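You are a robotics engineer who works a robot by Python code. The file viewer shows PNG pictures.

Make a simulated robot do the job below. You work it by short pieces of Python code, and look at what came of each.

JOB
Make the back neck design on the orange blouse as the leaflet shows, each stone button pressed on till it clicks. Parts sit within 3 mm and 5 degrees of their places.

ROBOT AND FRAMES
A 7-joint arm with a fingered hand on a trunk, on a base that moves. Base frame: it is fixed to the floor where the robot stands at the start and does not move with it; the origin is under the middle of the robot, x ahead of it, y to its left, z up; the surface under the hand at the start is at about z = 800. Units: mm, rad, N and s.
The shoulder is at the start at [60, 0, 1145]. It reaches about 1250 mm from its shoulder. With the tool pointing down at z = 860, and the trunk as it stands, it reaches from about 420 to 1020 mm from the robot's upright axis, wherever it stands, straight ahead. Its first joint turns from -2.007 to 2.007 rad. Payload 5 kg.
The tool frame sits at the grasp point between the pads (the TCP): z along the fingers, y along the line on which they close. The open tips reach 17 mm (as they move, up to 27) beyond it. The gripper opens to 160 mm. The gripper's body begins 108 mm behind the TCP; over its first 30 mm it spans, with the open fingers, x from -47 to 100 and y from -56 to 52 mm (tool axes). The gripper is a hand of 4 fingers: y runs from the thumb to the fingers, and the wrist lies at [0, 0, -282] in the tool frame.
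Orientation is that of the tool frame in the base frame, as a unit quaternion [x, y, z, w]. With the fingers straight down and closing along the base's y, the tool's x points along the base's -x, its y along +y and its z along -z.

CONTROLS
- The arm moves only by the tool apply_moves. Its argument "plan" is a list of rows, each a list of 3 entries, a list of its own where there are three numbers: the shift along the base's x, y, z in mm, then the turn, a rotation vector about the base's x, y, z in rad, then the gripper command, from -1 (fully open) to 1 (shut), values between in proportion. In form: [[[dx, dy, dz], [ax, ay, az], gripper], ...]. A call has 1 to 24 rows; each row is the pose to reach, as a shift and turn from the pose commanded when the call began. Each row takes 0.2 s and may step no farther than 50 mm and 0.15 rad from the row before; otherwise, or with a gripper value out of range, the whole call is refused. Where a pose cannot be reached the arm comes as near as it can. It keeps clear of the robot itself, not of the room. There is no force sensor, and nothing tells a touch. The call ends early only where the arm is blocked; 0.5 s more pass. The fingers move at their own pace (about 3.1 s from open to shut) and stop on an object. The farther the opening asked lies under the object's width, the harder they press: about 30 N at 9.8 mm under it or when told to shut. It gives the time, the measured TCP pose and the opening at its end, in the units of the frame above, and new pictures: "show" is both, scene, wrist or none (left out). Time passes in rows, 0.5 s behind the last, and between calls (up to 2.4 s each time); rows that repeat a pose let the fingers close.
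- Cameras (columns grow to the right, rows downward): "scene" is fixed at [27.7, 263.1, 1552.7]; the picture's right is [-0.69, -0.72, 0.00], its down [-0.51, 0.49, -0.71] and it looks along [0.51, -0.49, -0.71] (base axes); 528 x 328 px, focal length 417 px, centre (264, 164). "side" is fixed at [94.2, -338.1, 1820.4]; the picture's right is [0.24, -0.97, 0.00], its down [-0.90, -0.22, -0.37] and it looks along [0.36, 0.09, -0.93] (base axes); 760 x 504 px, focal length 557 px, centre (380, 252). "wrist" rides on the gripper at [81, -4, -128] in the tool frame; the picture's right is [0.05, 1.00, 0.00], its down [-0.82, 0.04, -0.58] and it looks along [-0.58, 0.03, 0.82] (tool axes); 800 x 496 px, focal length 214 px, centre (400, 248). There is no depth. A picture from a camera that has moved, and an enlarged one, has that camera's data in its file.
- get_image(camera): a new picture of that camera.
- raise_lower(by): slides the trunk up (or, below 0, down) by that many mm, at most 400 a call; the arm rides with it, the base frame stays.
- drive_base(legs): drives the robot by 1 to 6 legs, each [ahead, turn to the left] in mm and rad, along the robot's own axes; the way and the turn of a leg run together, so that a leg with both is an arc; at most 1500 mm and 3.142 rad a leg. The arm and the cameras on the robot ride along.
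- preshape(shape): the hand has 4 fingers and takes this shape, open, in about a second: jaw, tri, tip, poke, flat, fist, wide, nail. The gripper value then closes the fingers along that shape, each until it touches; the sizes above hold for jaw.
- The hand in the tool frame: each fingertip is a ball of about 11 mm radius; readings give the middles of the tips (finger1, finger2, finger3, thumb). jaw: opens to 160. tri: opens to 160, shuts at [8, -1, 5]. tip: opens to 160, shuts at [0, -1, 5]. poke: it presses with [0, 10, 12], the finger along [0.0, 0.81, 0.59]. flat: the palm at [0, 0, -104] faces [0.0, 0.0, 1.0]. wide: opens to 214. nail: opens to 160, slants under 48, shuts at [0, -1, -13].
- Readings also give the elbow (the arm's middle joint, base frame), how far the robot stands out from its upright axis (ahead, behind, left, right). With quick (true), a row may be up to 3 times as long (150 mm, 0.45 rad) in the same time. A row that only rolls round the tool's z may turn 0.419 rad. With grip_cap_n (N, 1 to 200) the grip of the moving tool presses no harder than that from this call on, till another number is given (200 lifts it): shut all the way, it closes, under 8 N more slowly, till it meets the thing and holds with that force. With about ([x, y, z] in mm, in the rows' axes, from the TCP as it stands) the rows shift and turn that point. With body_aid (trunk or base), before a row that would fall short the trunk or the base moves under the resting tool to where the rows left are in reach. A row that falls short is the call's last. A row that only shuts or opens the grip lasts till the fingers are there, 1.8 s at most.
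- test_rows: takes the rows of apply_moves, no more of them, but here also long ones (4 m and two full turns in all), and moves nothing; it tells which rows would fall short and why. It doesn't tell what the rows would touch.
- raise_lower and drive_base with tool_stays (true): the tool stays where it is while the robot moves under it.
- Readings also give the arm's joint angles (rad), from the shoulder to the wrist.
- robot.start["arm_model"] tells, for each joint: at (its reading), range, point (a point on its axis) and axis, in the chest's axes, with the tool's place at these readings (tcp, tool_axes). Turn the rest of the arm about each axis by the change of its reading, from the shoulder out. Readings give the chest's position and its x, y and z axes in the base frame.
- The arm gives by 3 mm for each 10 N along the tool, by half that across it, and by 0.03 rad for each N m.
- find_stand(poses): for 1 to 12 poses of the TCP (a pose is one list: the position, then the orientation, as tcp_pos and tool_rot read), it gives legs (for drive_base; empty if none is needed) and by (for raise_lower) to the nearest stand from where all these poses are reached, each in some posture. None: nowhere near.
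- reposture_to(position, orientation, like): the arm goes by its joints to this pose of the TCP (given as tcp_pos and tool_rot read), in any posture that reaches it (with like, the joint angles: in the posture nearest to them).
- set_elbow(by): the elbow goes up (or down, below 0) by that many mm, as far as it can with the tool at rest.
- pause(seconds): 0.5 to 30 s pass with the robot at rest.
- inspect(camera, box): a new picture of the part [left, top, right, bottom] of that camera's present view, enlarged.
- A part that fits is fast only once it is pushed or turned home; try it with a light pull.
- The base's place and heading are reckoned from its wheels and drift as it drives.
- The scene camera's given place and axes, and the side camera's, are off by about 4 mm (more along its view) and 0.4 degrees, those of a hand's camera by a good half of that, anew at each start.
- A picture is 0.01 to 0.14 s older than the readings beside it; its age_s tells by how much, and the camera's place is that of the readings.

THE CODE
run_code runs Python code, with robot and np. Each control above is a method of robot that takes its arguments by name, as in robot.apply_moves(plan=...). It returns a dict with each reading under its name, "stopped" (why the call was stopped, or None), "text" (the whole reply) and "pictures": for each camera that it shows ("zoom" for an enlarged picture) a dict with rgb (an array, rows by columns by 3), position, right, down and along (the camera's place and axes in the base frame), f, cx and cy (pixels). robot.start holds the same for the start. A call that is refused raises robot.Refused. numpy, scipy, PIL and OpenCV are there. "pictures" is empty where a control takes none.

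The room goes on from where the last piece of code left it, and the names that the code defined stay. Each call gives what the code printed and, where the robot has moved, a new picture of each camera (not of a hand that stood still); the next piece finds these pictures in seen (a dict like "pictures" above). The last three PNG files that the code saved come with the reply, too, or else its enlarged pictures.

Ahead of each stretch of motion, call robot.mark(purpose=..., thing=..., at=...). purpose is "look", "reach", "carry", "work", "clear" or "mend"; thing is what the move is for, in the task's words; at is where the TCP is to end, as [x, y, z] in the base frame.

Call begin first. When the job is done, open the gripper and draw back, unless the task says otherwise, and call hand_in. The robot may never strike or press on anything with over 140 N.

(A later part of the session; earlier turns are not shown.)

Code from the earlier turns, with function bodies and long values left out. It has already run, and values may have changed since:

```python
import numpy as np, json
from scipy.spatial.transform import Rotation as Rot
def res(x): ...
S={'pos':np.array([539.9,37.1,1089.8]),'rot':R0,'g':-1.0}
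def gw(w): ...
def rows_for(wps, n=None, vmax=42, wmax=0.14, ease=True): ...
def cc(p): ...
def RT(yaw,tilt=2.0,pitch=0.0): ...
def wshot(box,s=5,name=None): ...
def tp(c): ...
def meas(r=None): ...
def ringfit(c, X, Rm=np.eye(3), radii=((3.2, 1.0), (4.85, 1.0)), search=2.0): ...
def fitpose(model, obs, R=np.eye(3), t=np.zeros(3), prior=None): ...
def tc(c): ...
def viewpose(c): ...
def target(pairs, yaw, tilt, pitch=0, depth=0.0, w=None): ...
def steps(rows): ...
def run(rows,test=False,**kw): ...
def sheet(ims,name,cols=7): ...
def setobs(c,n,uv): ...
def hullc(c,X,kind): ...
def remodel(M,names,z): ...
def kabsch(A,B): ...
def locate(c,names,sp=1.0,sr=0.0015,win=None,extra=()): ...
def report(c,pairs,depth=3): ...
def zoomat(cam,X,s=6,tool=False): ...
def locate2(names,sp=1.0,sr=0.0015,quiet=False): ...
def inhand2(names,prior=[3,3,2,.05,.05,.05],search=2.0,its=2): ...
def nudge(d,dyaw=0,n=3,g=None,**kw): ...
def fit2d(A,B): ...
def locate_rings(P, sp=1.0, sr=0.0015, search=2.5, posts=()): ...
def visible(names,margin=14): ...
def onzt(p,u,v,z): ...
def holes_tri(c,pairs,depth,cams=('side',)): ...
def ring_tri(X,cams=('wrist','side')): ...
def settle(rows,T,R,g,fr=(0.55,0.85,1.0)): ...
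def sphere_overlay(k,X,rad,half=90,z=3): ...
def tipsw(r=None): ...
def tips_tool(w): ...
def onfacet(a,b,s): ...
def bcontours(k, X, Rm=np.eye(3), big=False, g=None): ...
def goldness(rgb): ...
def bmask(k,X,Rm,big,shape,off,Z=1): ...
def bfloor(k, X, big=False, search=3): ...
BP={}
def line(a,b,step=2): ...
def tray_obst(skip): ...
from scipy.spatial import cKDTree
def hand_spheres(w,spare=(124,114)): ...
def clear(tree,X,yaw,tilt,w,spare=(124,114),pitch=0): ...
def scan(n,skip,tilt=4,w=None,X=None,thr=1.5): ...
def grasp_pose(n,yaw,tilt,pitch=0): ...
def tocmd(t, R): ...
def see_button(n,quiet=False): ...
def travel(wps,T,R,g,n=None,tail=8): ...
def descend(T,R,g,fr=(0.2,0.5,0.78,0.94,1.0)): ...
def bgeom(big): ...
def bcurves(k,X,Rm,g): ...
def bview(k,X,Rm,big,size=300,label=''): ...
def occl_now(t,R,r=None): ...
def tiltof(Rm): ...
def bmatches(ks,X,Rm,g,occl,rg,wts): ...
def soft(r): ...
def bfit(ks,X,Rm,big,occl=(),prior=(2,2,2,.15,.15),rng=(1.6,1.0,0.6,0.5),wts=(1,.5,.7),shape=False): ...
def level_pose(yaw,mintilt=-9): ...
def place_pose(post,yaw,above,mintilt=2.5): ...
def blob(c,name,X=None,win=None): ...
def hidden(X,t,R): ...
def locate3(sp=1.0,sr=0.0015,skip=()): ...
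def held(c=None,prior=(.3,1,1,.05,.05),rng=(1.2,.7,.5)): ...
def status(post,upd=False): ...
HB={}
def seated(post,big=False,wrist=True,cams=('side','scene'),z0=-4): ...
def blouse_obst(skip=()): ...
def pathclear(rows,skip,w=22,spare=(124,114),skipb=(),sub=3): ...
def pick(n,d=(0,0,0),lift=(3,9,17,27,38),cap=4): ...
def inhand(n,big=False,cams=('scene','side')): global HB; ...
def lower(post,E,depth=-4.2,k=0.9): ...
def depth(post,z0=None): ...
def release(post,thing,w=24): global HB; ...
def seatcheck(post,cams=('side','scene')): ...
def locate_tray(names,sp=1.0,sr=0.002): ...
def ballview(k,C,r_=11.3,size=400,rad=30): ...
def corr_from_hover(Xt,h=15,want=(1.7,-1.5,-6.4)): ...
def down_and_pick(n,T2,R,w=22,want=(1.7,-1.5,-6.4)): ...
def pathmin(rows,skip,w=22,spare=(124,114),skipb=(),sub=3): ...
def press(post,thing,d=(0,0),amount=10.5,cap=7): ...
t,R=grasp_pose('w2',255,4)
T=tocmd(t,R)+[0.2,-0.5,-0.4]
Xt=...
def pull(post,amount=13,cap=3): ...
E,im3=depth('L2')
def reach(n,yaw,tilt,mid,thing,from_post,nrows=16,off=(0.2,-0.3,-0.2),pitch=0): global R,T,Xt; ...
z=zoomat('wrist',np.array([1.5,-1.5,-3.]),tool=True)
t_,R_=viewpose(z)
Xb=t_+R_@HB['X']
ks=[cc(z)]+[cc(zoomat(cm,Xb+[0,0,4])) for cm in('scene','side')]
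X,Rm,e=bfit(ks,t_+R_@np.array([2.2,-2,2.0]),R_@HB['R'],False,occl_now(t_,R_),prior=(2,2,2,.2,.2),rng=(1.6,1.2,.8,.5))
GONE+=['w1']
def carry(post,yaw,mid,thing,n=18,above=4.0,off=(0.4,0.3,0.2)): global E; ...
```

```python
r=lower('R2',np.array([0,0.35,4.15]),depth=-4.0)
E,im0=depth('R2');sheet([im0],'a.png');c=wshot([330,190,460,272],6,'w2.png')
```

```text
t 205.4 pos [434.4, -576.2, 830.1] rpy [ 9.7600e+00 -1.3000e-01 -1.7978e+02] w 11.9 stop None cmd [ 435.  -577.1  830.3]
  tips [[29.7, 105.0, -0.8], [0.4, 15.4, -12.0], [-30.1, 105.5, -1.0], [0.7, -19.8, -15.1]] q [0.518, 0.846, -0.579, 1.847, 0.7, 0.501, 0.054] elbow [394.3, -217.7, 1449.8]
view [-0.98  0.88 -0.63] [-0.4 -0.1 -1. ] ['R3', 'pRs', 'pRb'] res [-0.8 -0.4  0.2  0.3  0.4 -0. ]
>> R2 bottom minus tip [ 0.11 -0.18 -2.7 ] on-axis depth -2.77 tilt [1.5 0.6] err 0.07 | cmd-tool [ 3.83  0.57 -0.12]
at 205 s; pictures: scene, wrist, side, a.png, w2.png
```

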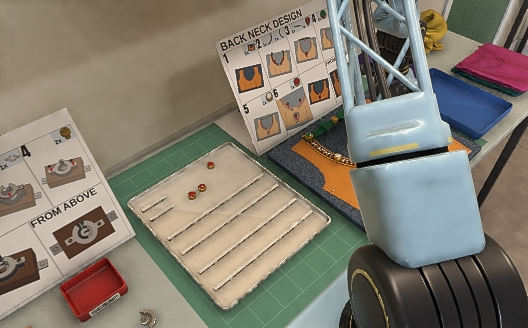

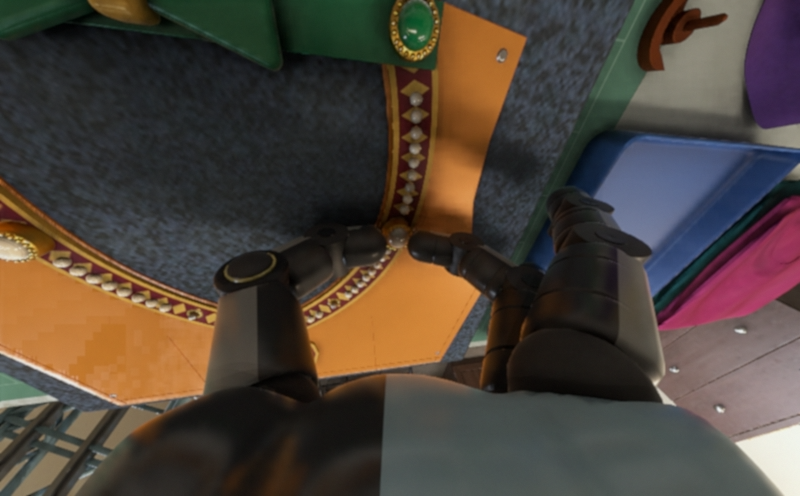

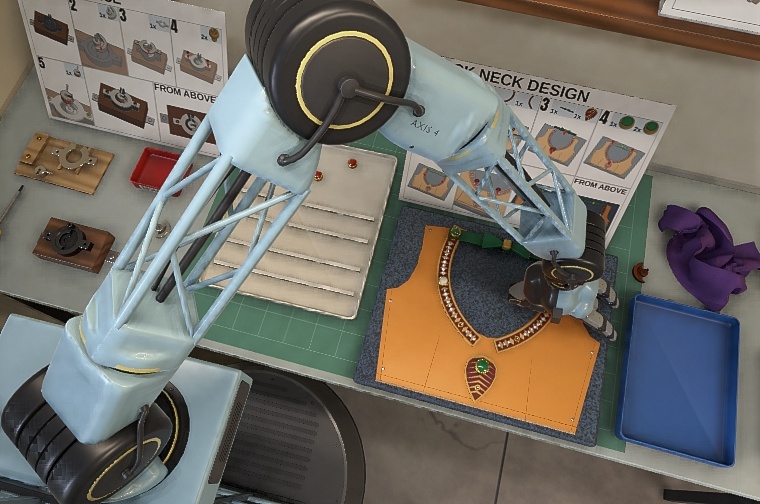

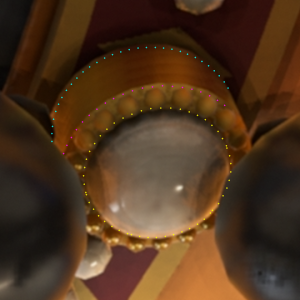

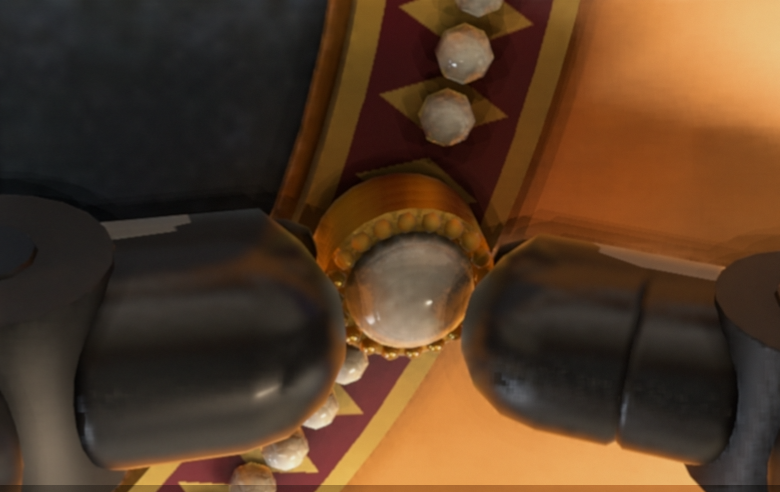

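```python
E,im1=press('R2','white stone button',(0,0),amount=11.5,cap=7)
if np.linalg.norm(E[:2])<0.9 and E[2]<-2.5:
    E,im2=pull('R2',13.8);sheet([im0,im1,im2],'a.png')
c=wshot([330,190,460,272],6,'w2.png')
```

```text
t 206.5 pos [433.9, -576.9, 827.5] rpy [ 9.8700e+00 -1.0000e-02 -1.7989e+02] w 16.4 stop None cmd [ 435.  -577.1  818.8]
  tips [[30.0, 95.5, 3.9], [0.8, 16.1, -13.9], [-30.0, 94.9, 3.8], [0.2, -20.5, -15.2]] q [0.527, 0.852, -0.571, 1.843, 0.707, 0.492, 0.051] elbow [394.3, -224.0, 1448.8]
view [-0.13  0.2  -1.07] [-0.2 -0.1  0.1] ['R3', 'pRs', 'pRb'] res [-0.6 -0.2  0.   0.2  0.7 -0.2]
>> R2 bottom minus tip [ 0.12 -0.03 -3.88] on-axis depth -4.04 tilt [1.7 0.6] err 0.101 | cmd-tool [ 3.42  1.17 -8.3 ]
t 207.9 pos [434.1, -576.1, 832.5] rpy [ 9.7600e+00 -1.3000e-01 -1.7978e+02] w 11.0 stop None cmd [ 435.  -577.1  832.6]
  tips [[29.8, 109.1, -3.3], [0.6, 15.3, -10.7], [-29.9, 109.5, -3.0], [0.0, -20.1, -14.2]] q [0.518, 0.843, -0.579, 1.847, 0.696, 0.503, 0.058] elbow [394.6, -217.3, 1449.1]
view [-1.21 -0.38 -0.29] [-0.6  0.5 -0.5] ['R3', 'pRs', 'pRb'] res [-0.6 -0.5  0.1  0.3  0.7  0.3]
>> R2 bottom minus tip [ 0.05 -0.07 -3.73] on-axis depth -3.77 tilt [1.9 1.9] err 0.091 | cmd-tool [3.98 0.5  0.84]
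at 208 s; pictures: scene, wrist, side, a.png, w2.png
```

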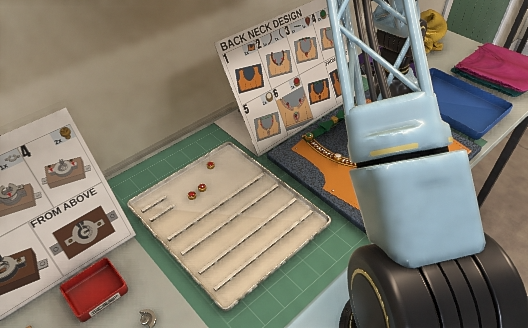

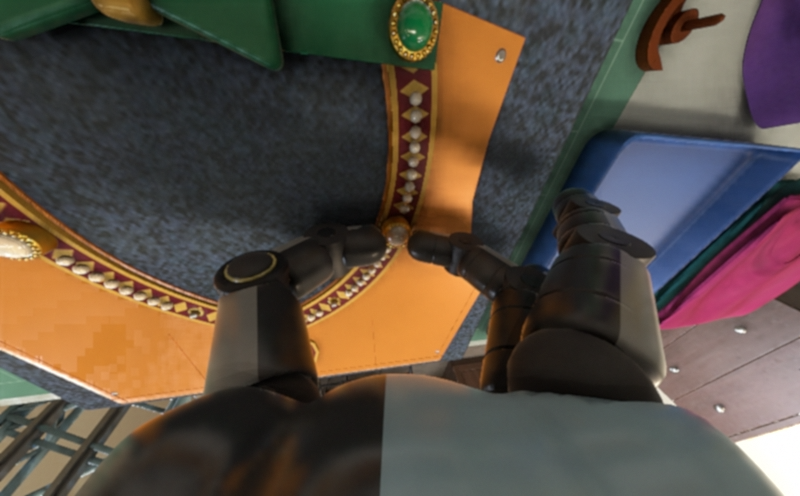

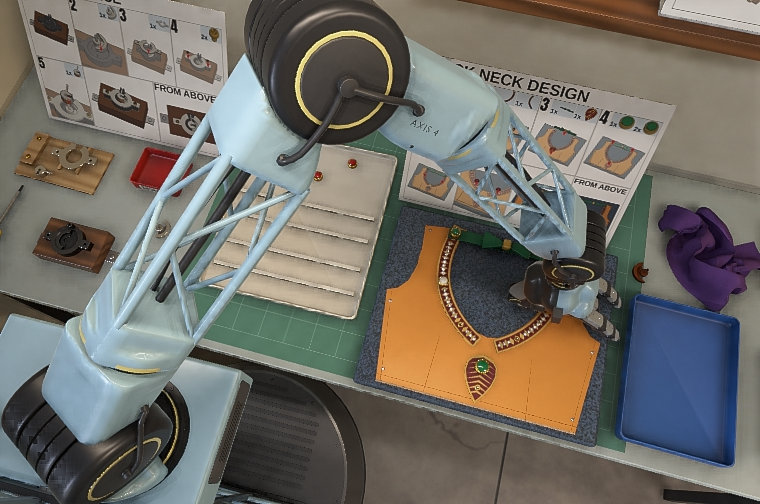

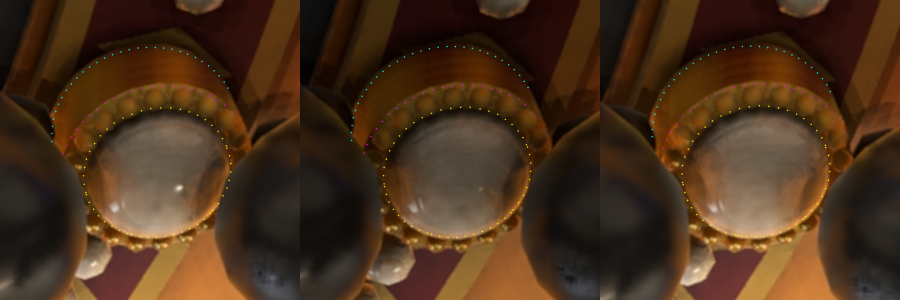

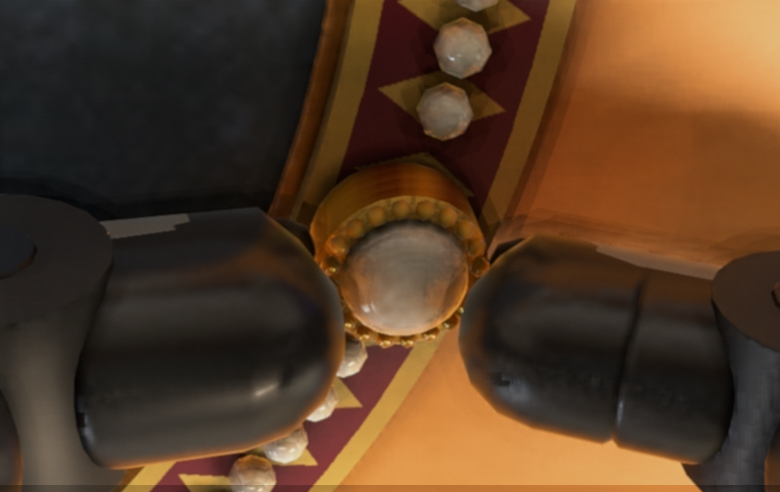

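```python
release('R2','white stone button')
tree=cKDTree(tray_obst(GONE+['r3']))
for y in(195,198,200,203,206): print(y,clear(tree,np.r_[BP['r3'][:2],812.6],y,4,22,spare=(124,108)))
def reach(n,yaw,tilt,mid,thing,from_post,nrows=16,off=(0.2,-0.3,-0.2),pitch=0,go_=True):
    global T,R,Xt
    g=gw(22);t,R=grasp_pose(n,yaw,tilt,pitch);T=tocmd(t,R)+off;p=S['pos']
    d0=np.array(mid[0][0],float)-p;d0[2]=0;d0*=10/np.linalg.norm(d0);d1=np.array(mid[-1][0],float)-T;d1[2]=0;d1*=9/np.linalg.norm(d1)
    wps=[(p+d0+[0,0,26],S['rot'],g)]+[(np.array(q,float),RT(y,tilt),g) for q,y in mid]+[(T+d1+[0,0,40],R,g)]
    rows=settle(rows_for(wps+[(T+[0,0,23],R,g)],n=nrows),T+[0,0,15],R,g);st=steps(rows);print(len(rows),st);ok=run(rows,test=True);cl=pathmin(rows,GONE+[n],spare=(125,125),skipb=[from_post])
    if go_ and ok and st[1]<0.149 and st[0]<49.5 and min(cl)>11:
        robot.mark(purpose='reach',thing=thing,at=T.round(1).tolist())
        r=run(rows);z,X,Xt,im=see_button(n);print('corr',corr_from_hover(Xt).round(2));return im
    print('NOT RUN')
im=reach('r3',200,4,[((455,-360,886),188),((510,-165,880),198),((600,-112,868),200)],'red stone button','R2',nrows=20,go_=False)
```

```text
t 209.6 pos [432.6, -576.7, 834.6] rpy [ 9.7600e+00 -1.3000e-01 -1.7978e+02] w 23.2 stop None cmd [ 435.  -577.1  835.6]
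  tips [[29.8, 120.9, -11.0], [-0.2, 22.5, -10.6], [-30.4, 122.9, -13.2], [-0.9, -24.2, -14.2]] q [0.518, 0.838, -0.585, 1.847, 0.693, 0.508, 0.059] elbow [392.9, -214.5, 1453.0]
view [-1.28 -0.47 -1.08] [-0.4 -0.2 -0.7] ['R3', 'pRs', 'pRb'] res [-0.7 -0.4  0.2  0.3  0.7 -0.1]
195 {'thumb': 14.7, 'finger': 14.4, 'spare': 10.0, 'palm': 65.9, 'cam': 109.4}
198 {'thumb': 13.0, 'finger': 12.9, 'spare': 11.3, 'palm': 64.3, 'cam': 108.8}
200 {'thumb': 11.9, 'finger': 12.0, 'spare': 11.1, 'palm': 63.4, 'cam': 108.4}
203 {'thumb': 10.5, 'finger': 10.6, 'spare': 10.6, 'palm': 61.9, 'cam': 107.7}
206 {'thumb': 9.4, 'finger': 9.3, 'spare': 9.9, 'palm': 60.6, 'cam': 107.0}
23 (np.float64(39.77175255837878), 0.029399940544800215)
every row is in reach
fingertips at the last pose, as now bent (base frame): [[726.0, -245.0, 842.0], [665.0, -163.0, 834.0], [670.0, -267.0, 843.0], [648.0, -118.0, 833.0]]
0:t16 1:t31 2:f41 3:t49 4:t54 5:t47 6:t46 7:t51 8:f54 9:s60 10:s57 11:s61 12:s68 13:s52 14:s28 15:s18 16:s16 17:s-7 18:s-3 19:s3 20:s8 21:s9 22:s10
NOT RUN
at 210 s; pictures: scene, wrist, side, 1513_zoom.png, 1515_zoom.png, 1517_zoom.png
```

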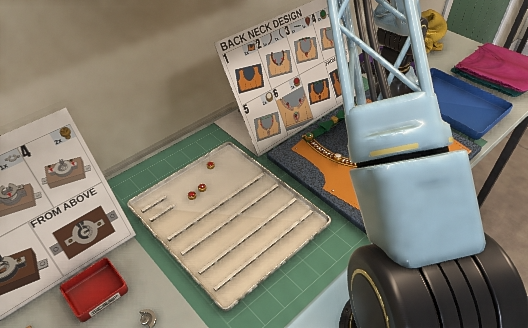

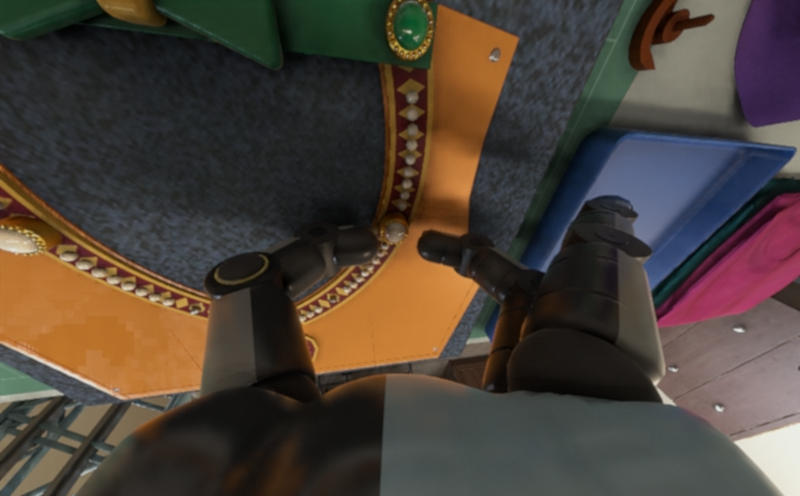

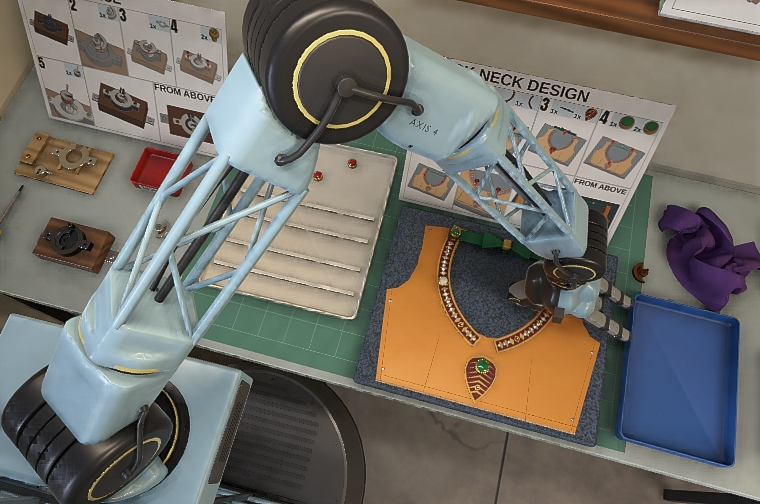

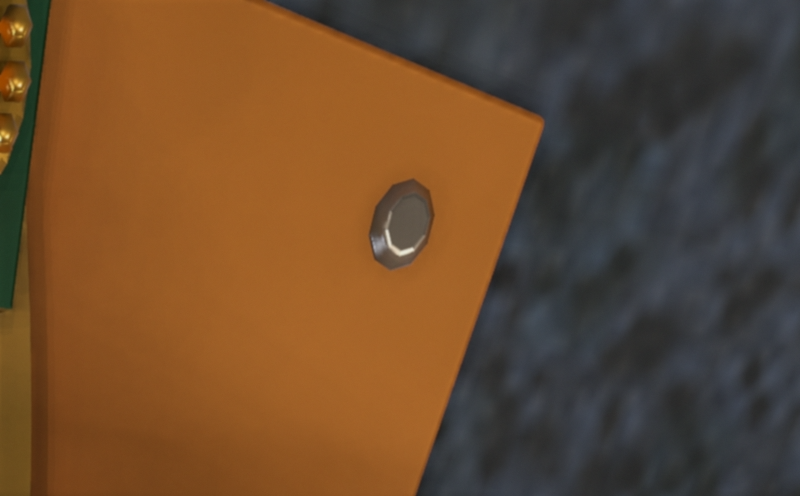

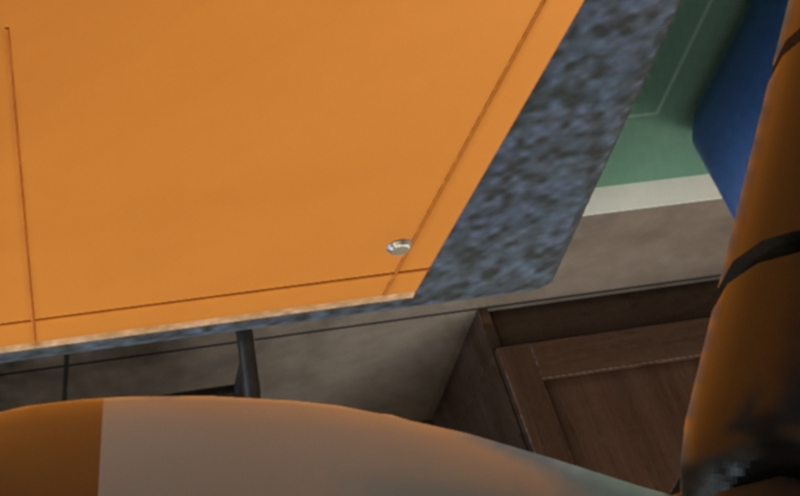

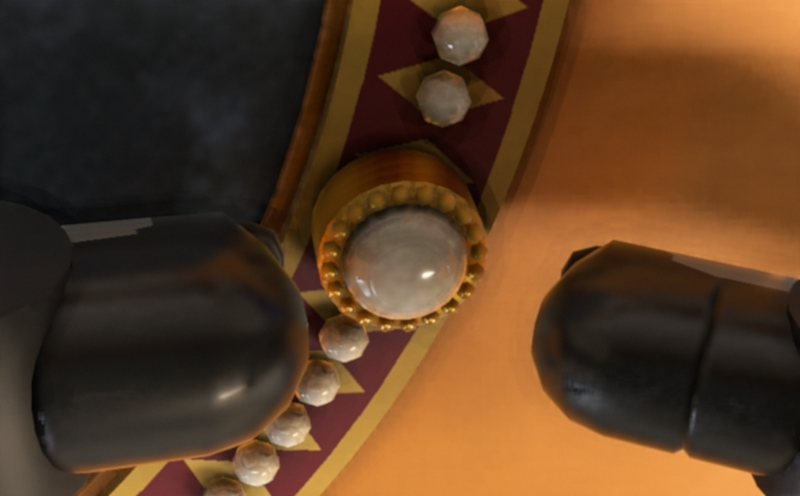

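```python
tree=cKDTree(tray_obst(GONE+['r2']))
for y in(248,252,256,260): print(y,clear(tree,np.r_[BP['r2'][:2],812.6],y,4,22,spare=(124,108)))
im=reach('r2',255,4,[((452,-370,886),205),((500,-170,882),240),((562,-92,868),254)],'red stone button','R2',nrows=19)
if im is not None: sheet([im]+seatcheck('R2'),'a.png')
```

```text
248 {'thumb': 8.7, 'finger': 27.1, 'spare': -1.0, 'palm': 94.4, 'cam': 92.2}
252 {'thumb': 8.2, 'finger': 26.2, 'spare': 3.3, 'palm': 94.8, 'cam': 93.2}
256 {'thumb': 7.5, 'finger': 25.1, 'spare': 6.0, 'palm': 95.3, 'cam': 94.9}
260 {'thumb': 6.9, 'finger': 24.1, 'spare': 8.7, 'palm': 95.8, 'cam': 97.1}
22 (np.float64(40.23263331957456), 0.10263746318409127)
every row is in reach
fingertips at the last pose, as now bent (base frame): [[736.0, -82.0, 842.0], [634.0, -86.0, 834.0], [722.0, -140.0, 843.0], [587.0, -73.0, 833.0]]
0:t16 1:t31 2:f42 3:t50 4:t54 5:t48 6:t46 7:t51 8:f57 9:s59 10:s51 11:s37 12:s33 13:s36 14:s38 15:t58 16:t48 17:t36 18:t24 19:t21 20:t19 21:t18
t 214.4 pos [612.1, -81.2, 822.5] rpy [   4.06    0.2  -104.88] w 23.0 stop None cmd [613.3 -80.9 821.3]
  tips [[28.7, 123.0, -12.9], [0.2, 22.5, -12.2], [-30.4, 122.9, -13.2], [-0.1, -23.9, -14.2]] q [-0.044, 0.658, -0.22, 2.135, 0.414, 0.318, -0.258] elbow [395.8, 6.1, 1514.7]
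button cup edge centre in tool [ 1.74 -2.06  8.4 ] tool [611.56 -83.97 821.08] cmd [613.28 -80.88 821.26] seen-known [-0.43 -1.38  0.  ]
corr [ 0.47 -0.09  0.2 ]
R2 all [ 0.19 -0.2  -4.08] [0.1 1.2] 0.082
R2 fixed [-0.12  0.28 -2.34] [-2.4  0.7] 0.057
at 214 s; pictures: scene, wrist, side, a.png
```

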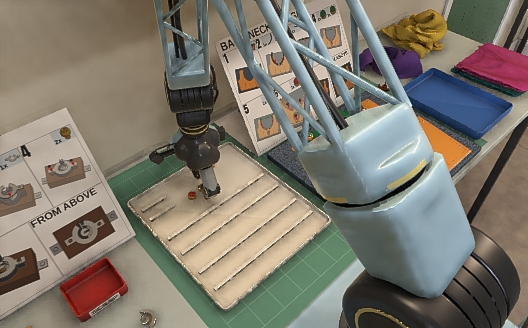

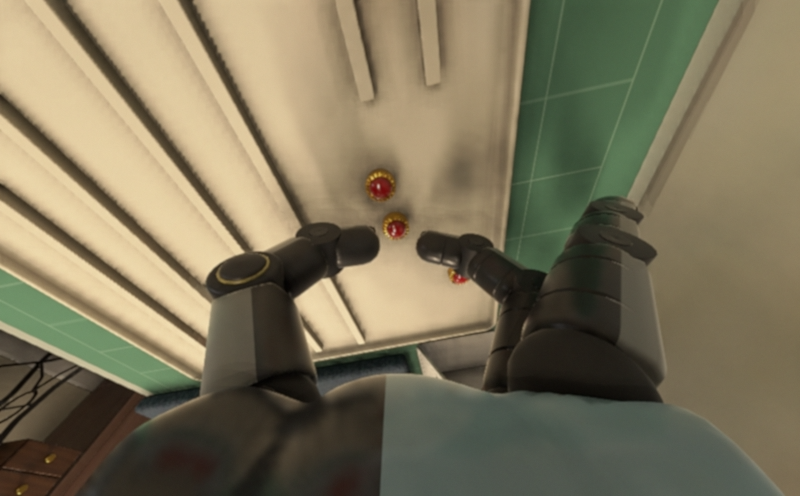

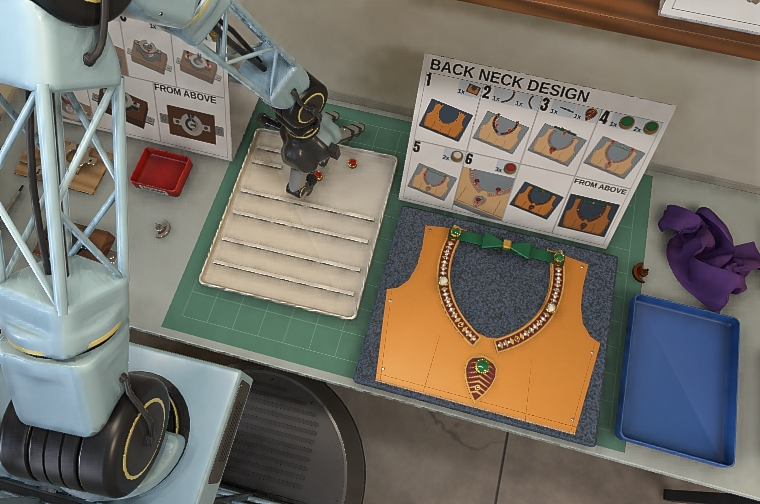

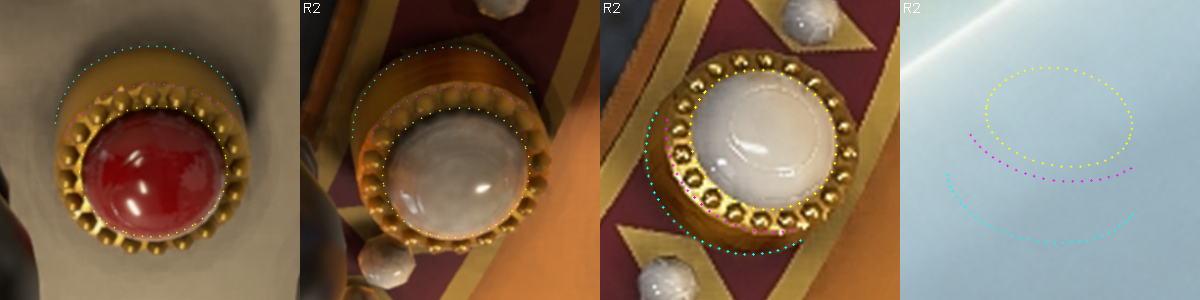

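```python
r=down_and_pick('r2',T+[0.4,0.1,0.4],R)
```

```text
t 215.8 pos [612.1, -80.9, 806.3] rpy [   4.06    0.2  -104.88] w 23.0 stop None cmd [613.7 -80.8 806.7]
  tips [[28.7, 123.0, -12.9], [0.2, 22.5, -12.2], [-30.4, 122.9, -13.2], [-0.1, -23.9, -14.2]] q [-0.028, 0.684, -0.201, 2.129, 0.421, 0.293, -0.267] elbow [408.0, 3.0, 1507.7]
button cup edge centre in tool [ 2.23 -1.28 -6.67] tool [612.21 -83.24 805.98] cmd [613.68 -80.78 806.66] seen-known [ 0.09 -0.12  0.  ]
left over [0.33 0.46 0.29]
t 218.3 pos [612.3, -80.0, 843.7] rpy [   4.06    0.2  -104.88] w 12.3 stop None cmd [613.7 -80.8 844.7]
  tips [[29.3, 105.3, -0.2], [-0.3, 15.3, -12.6], [-29.5, 107.6, -3.2], [0.3, -19.4, -13.5]] q [-0.066, 0.614, -0.246, 2.14, 0.393, 0.356, -0.237] elbow [380.9, 9.3, 1525.9]
in hand [ 3.15 -1.8   0.66] world tilt [0.8 0.4] err 0.038
at 218 s; pictures: scene, wrist, side, w2.png, a.png
```

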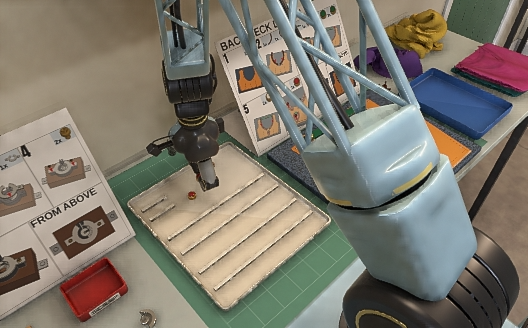

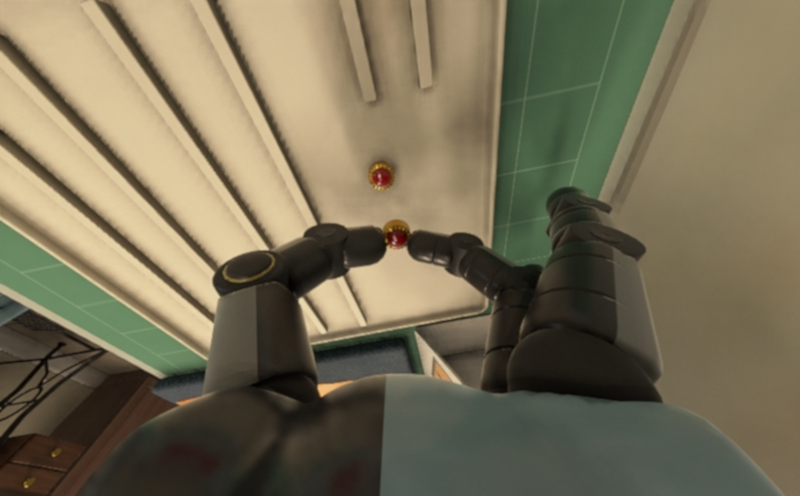

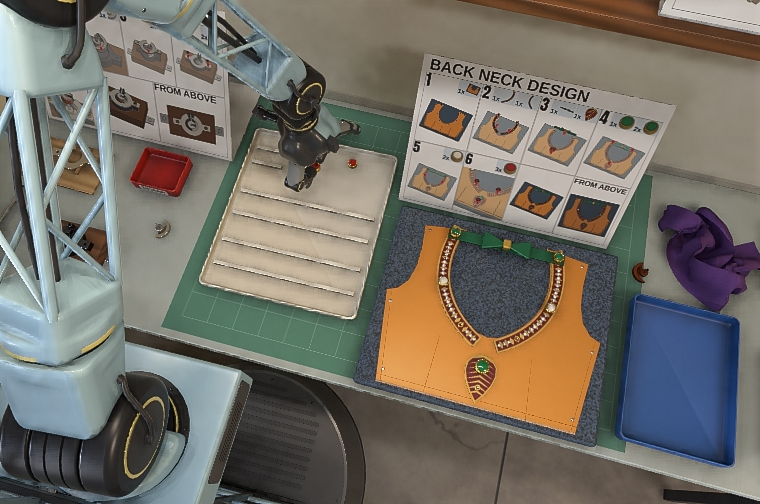

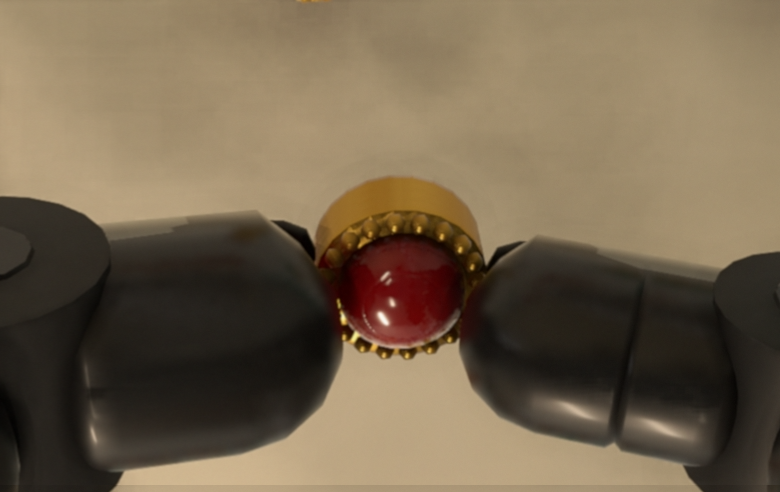

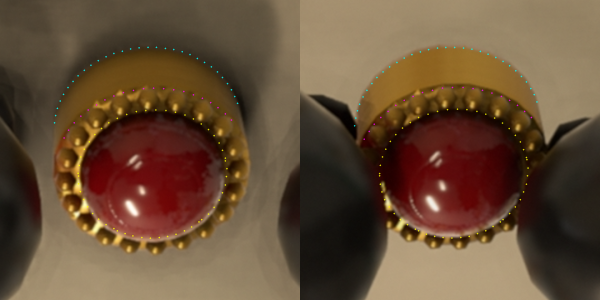

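```python
GONE+=['r2']
HB['X']=np.array([2.6,-1.8,1.5]);HB['R']=RT(0,4.5,0).as_matrix().T
r=carry('Q2',195,[((545,-120,870),250,4),((400,-285,884),222,4)],'red stone button',n=18,off=(0,0,0.2))
```

```text
tilt,pitch 4.5 0.0 tool [ 261.1 -473.3  837.4]
21 (np.float64(36.51591322454125), 0.07342757218211746)
every row is in reach
fingertips at the last pose, as now bent (base frame): [[319.0, -565.0, 846.0], [267.0, -486.0, 851.0], [262.0, -583.0, 849.0], [258.0, -451.0, 850.0]]
0:s26 1:s33 2:s44 3:s44 4:s41 5:s50 6:s51 7:s53 8:s48 9:s40 10:s42 11:s41 12:s49 13:s41 14:s36 15:f33 16:f30 17:s17 18:s13 19:s11 20:s10
t 223.0 pos [263.4, -471.1, 838.8] rpy [ 4.4900e+00 -1.3000e-01 -1.6506e+02] w 12.2 stop None cmd [ 264.3 -472.2  837.9]
  tips [[29.3, 105.3, -0.2], [0.4, 14.7, -12.6], [-29.3, 104.8, 0.4], [0.1, -19.9, -13.0]] q [0.831, 0.604, -0.375, 2.251, 0.689, 0.307, -0.483] elbow [262.9, -243.2, 1535.0]
view [-0.09  0.53  0.15] [-0.7 -0.  -0.4] ['R3', 'pLb', 'pRa'] res [-0.1 -0.6  0.1  0.1  0.   0.7]
in hand [ 2.92 -1.98  1.68] moved [ 0.32 -0.18  0.18] axis [-0.011 -0.008 -1.   ] err 0.046
>> bottom centre minus Q2 tip [0.85 0.54 4.18] tilt [-1.7  4.7] | cmd-tool [2.61 0.75 0.1 ]
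at 223 s; pictures: scene, wrist, side, a.png, w2.png
```

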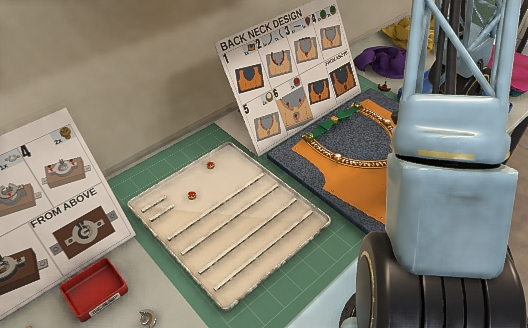

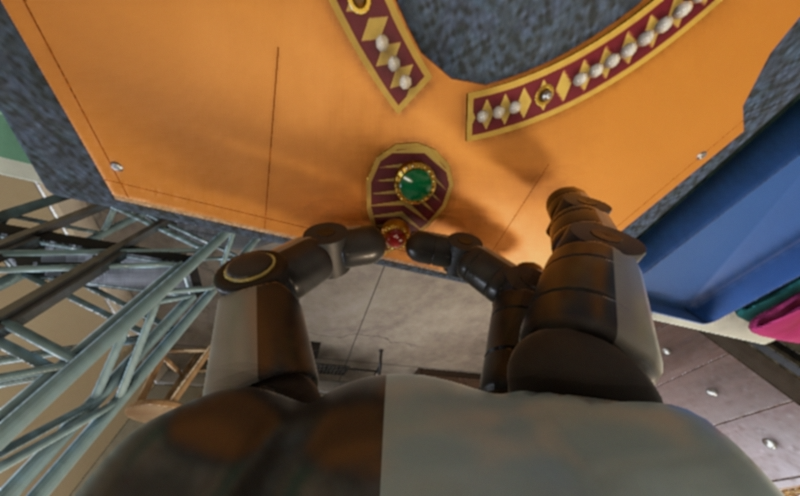

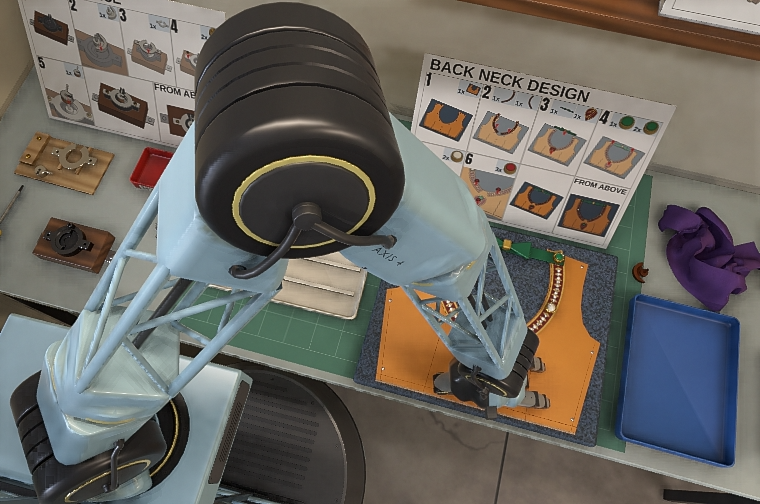

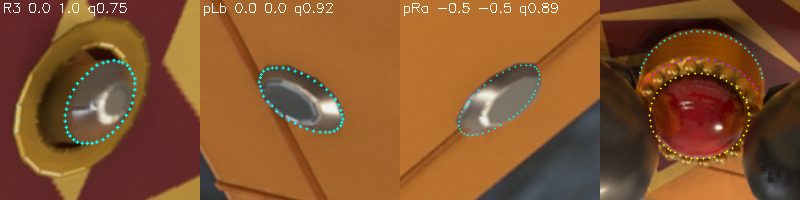

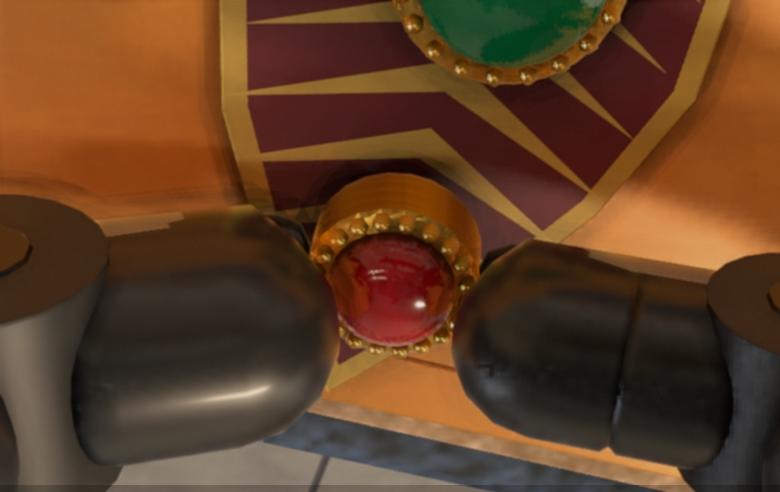

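```python
p=S['pos'].copy();d=np.array([-0.55,-0.5,-8.1])
rows=[(p+d*[a,a,b],RT(195,4.5-1.0*a,0),1.0) for a,b in((0.7,0.12),(1,0.33),(1,0.6),(1,0.85),(1,1))]
r=run(rows)
E,im0=depth('Q2');sheet([im0],'a.png');c=wshot([330,190,460,272],6,'w2.png')
```

```text
t 224.2 pos [263.7, -471.8, 832.1] rpy [ 3.8100e+00 -4.0000e-02 -1.6505e+02] w 12.2 stop None cmd [ 263.7 -472.7  829.8]
  tips [[29.3, 105.3, -0.2], [0.4, 15.8, -12.9], [-29.3, 104.8, 0.4], [-0.5, -19.9, -14.7]] q [0.843, 0.621, -0.365, 2.241, 0.691, 0.314, -0.489] elbow [260.2, -251.6, 1530.6]
view [-2.36  0.6  -0.71] [0.1 0.4 1.8] ['R3', 'pLb', 'pRa'] res [-0.2 -0.8  0.1  0.5 -0.1  0.5]
>> Q2 bottom minus tip [ 0.27 -0.16 -2.54] on-axis depth -2.83 tilt [0.  1.7] err 0.067 | cmd-tool [ 2.7   0.74 -1.18]
at 224 s; pictures: scene, wrist, side, a.png, w2.png
```

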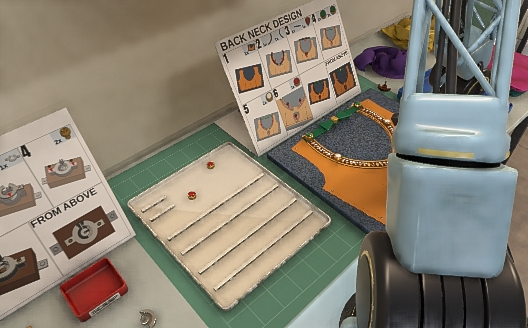

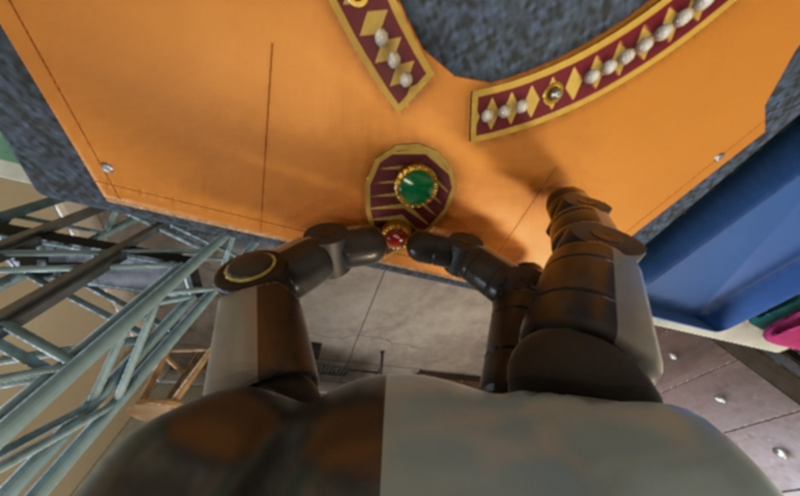

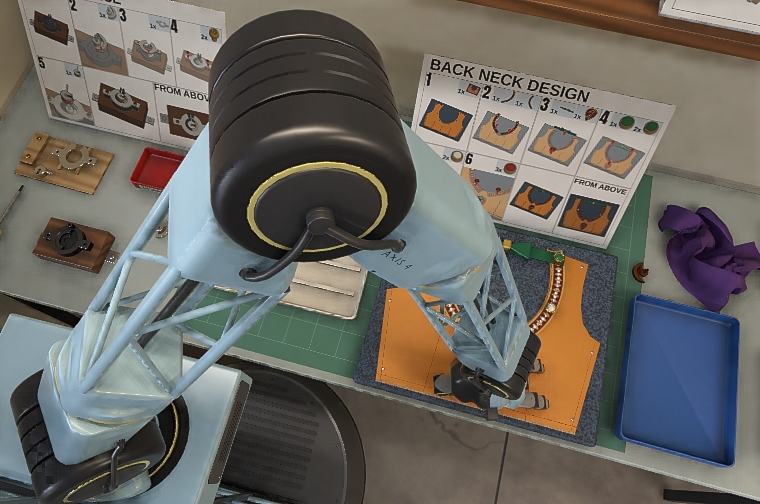

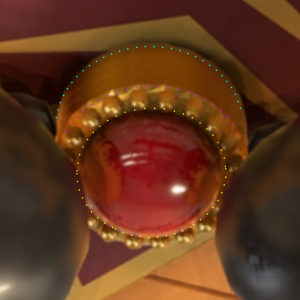

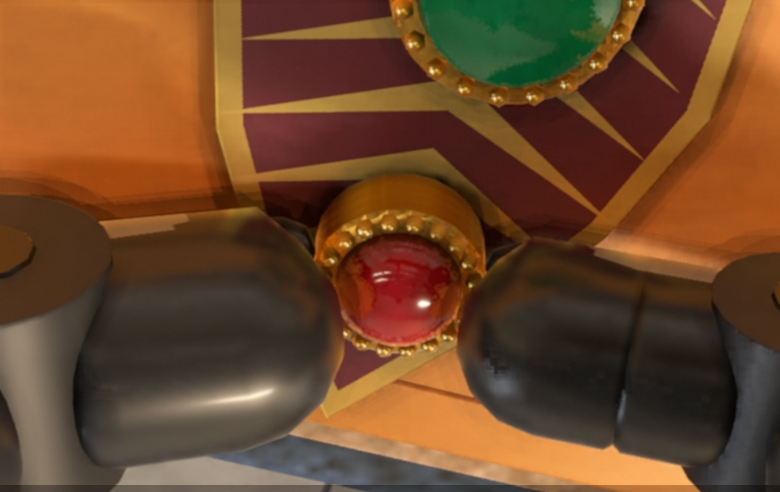

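```python
E,im1=press('Q2','red stone button',(0,0),amount=9.5,cap=6)
if np.linalg.norm(E[:2])<0.9 and E[2]<-2.5:
    E,im2=pull('Q2',12.4);sheet([im0,im1,im2],'a.png')
c=wshot([330,190,460,272],6,'w2.png')
```

```text
t 225.3 pos [263.1, -472.0, 829.0] rpy [ 4.0400e+00 -6.0000e-02 -1.6517e+02] w 16.5 stop None cmd [ 263.7 -472.7  820.3]
  tips [[29.9, 99.1, 3.4], [0.3, 15.5, -14.3], [-29.9, 97.7, 3.8], [-0.4, -19.2, -14.3]] q [0.848, 0.625, -0.356, 2.241, 0.696, 0.302, -0.492] elbow [261.9, -258.5, 1527.6]
view [-0.    1.09  0.25] [0.5 0.3 2.4] ['R3', 'pLb', 'pRa'] res [-0.1 -0.6  0.   0.5 -0.1  0.2]
>> Q2 bottom minus tip [ 0.22 -0.08 -3.7 ] on-axis depth -3.97 tilt [0.8 1.3] err 0.091 | cmd-tool [ 2.38  0.55 -8.16]
t 226.8 pos [262.4, -473.4, 831.2] rpy [   3.44   -0.22 -165.17] w 11.8 stop None cmd [ 263.7 -472.7  832.7]
  tips [[29.9, 109.7, -2.8], [0.3, 16.5, -12.0], [-30.5, 109.6, -3.3], [-0.1, -19.6, -14.1]] q [0.833, 0.623, -0.375, 2.238, 0.682, 0.325, -0.476] elbow [263.6, -248.6, 1528.2]
view [-1.16  0.35  0.25] [-1.2 -0.1  1.7] ['R3', 'pLb', 'pRa'] res [-0.3 -0.6  0.1  0.3  0.2  0.5]
>> Q2 bottom minus tip [ 0.1  -0.06 -4.07] on-axis depth -4.18 tilt [ 2.1 -0.6] err 0.094 | cmd-tool [2.72 0.65 1.53]
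at 227 s; pictures: scene, wrist, side, a.png, w2.png
```

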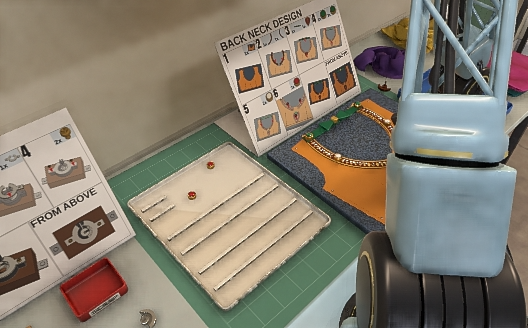

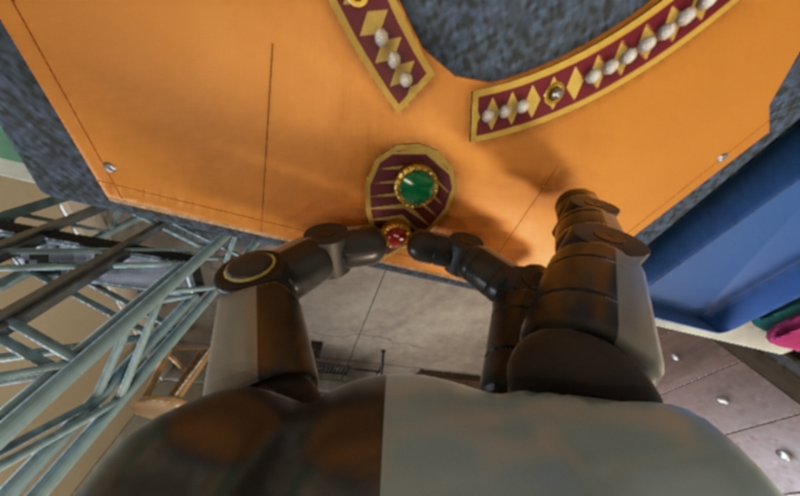

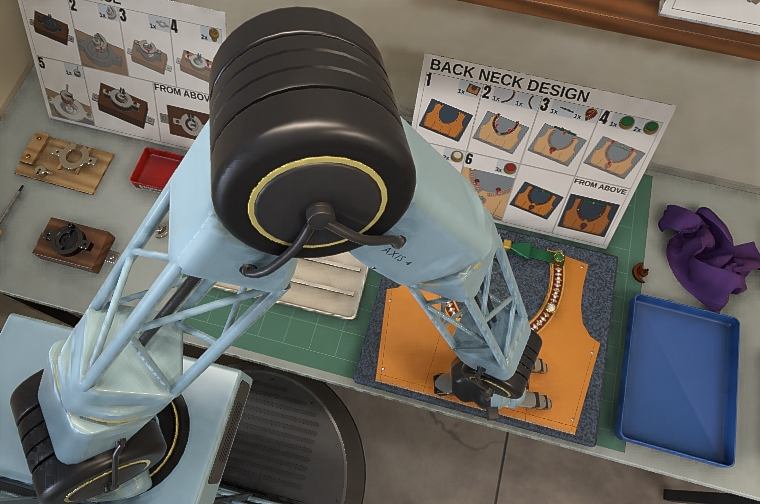

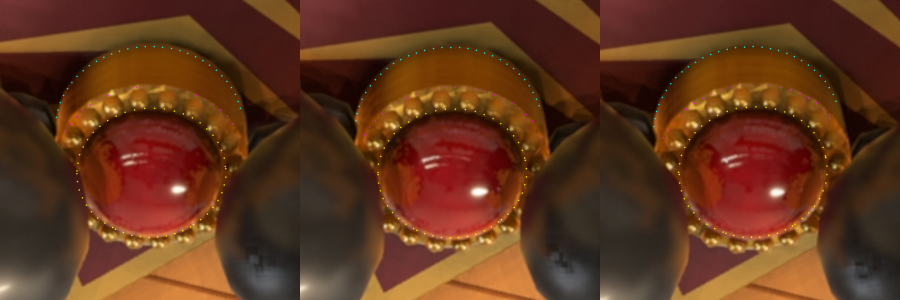

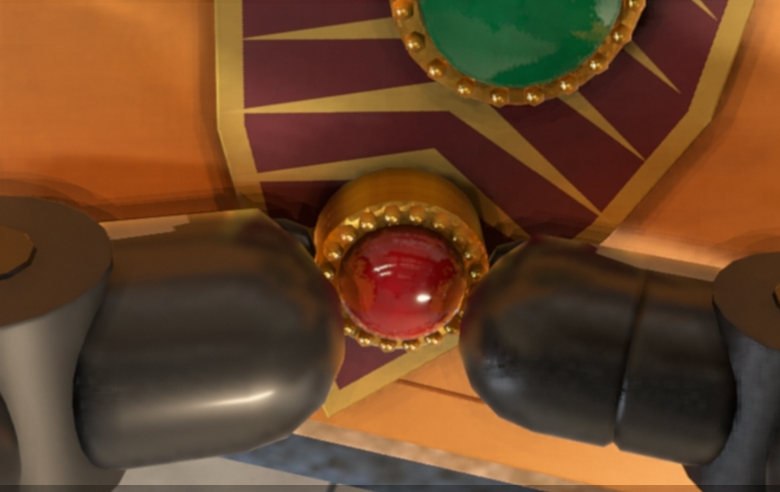

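```python
release('Q2','red stone button')
tree=cKDTree(tray_obst(GONE+['r1']))
for y in(248,252,256,260): print(y,clear(tree,np.r_[BP['r1'][:2],812.6],y,4,22,spare=(124,108)))
im=reach('r1',256,4,[((395,-285,886),224),((545,-92,872),252)],'red stone button','Q2',nrows=18)
if im is not None: sheet([im]+seatcheck('Q2',cams=('side',)),'a.png')
```

```text
t 228.7 pos [263.2, -472.9, 836.0] rpy [   3.33   -0.2  -165.17] w 23.3 stop None cmd [ 263.7 -472.7  835.7]
  tips [[29.9, 125.3, -14.7], [-0.2, 22.0, -12.5], [-29.9, 123.5, -15.0], [0.1, -25.0, -14.5]] q [0.827, 0.614, -0.384, 2.239, 0.677, 0.33, -0.473] elbow [266.7, -246.3, 1530.8]
view [-0.42  0.67  0.43] [0.6 0.3 0.8] ['R3', 'pLb', 'pRa'] res [ 0.  -0.8  0.   0.4 -0.1  0.5]
248 {'thumb': 6.5, 'finger': 32.6, 'spare': -4.0, 'palm': 95.5, 'cam': 65.3}
252 {'thumb': 5.7, 'finger': 31.6, 'spare': 0.4, 'palm': 95.6, 'cam': 67.3}
256 {'thumb': 5.0, 'finger': 30.9, 'spare': 3.8, 'palm': 95.7, 'cam': 69.8}
260 {'thumb': 4.5, 'finger': 30.4, 'spare': 6.2, 'palm': 95.9, 'cam': 72.9}
21 (np.float64(41.497034895819404), 0.0817246800797737)
every row is in reach
fingertips at the last pose, as now bent (base frame): [[737.0, -48.0, 845.0], [630.0, -53.0, 835.0], [721.0, -106.0, 845.0], [584.0, -41.0, 833.0]]
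0:t19 1:f28 2:f33 3:f43 4:t56 5:t60 6:t62 7:t62 8:t65 9:f68 10:s58 11:s56 12:s48 13:s53 14:t58 15:t48 16:t36 17:t24 18:t20 19:t18 20:t17
t 233.2 pos [609.7, -49.1, 820.9] rpy [   4.06    0.18 -104.3 ] w 22.2 stop None cmd [610.4 -48.5 821.3]
  tips [[29.9, 125.3, -14.7], [-0.3, 20.6, -11.8], [-29.9, 123.5, -15.0], [0.3, -23.4, -14.6]] q [-0.101, 0.653, -0.218, 2.15, 0.417, 0.305, -0.215] elbow [397.5, 26.8, 1516.4]
button cup edge centre in tool [ 2.   -1.96  8.54] tool [609.61 -51.67 821.19] cmd [610.42 -48.55 821.26] seen-known [ 0.66 -1.13  0.  ]
corr [0.64 0.15 0.07]
Q2 all [ 0.28 -0.17 -4.26] [0.  0.3] 0.085
Q2 fixed [ 0.3  -0.21 -4.12] [-0.9  0.8] 0.065
at 233 s; pictures: scene, wrist, side, a.png
```

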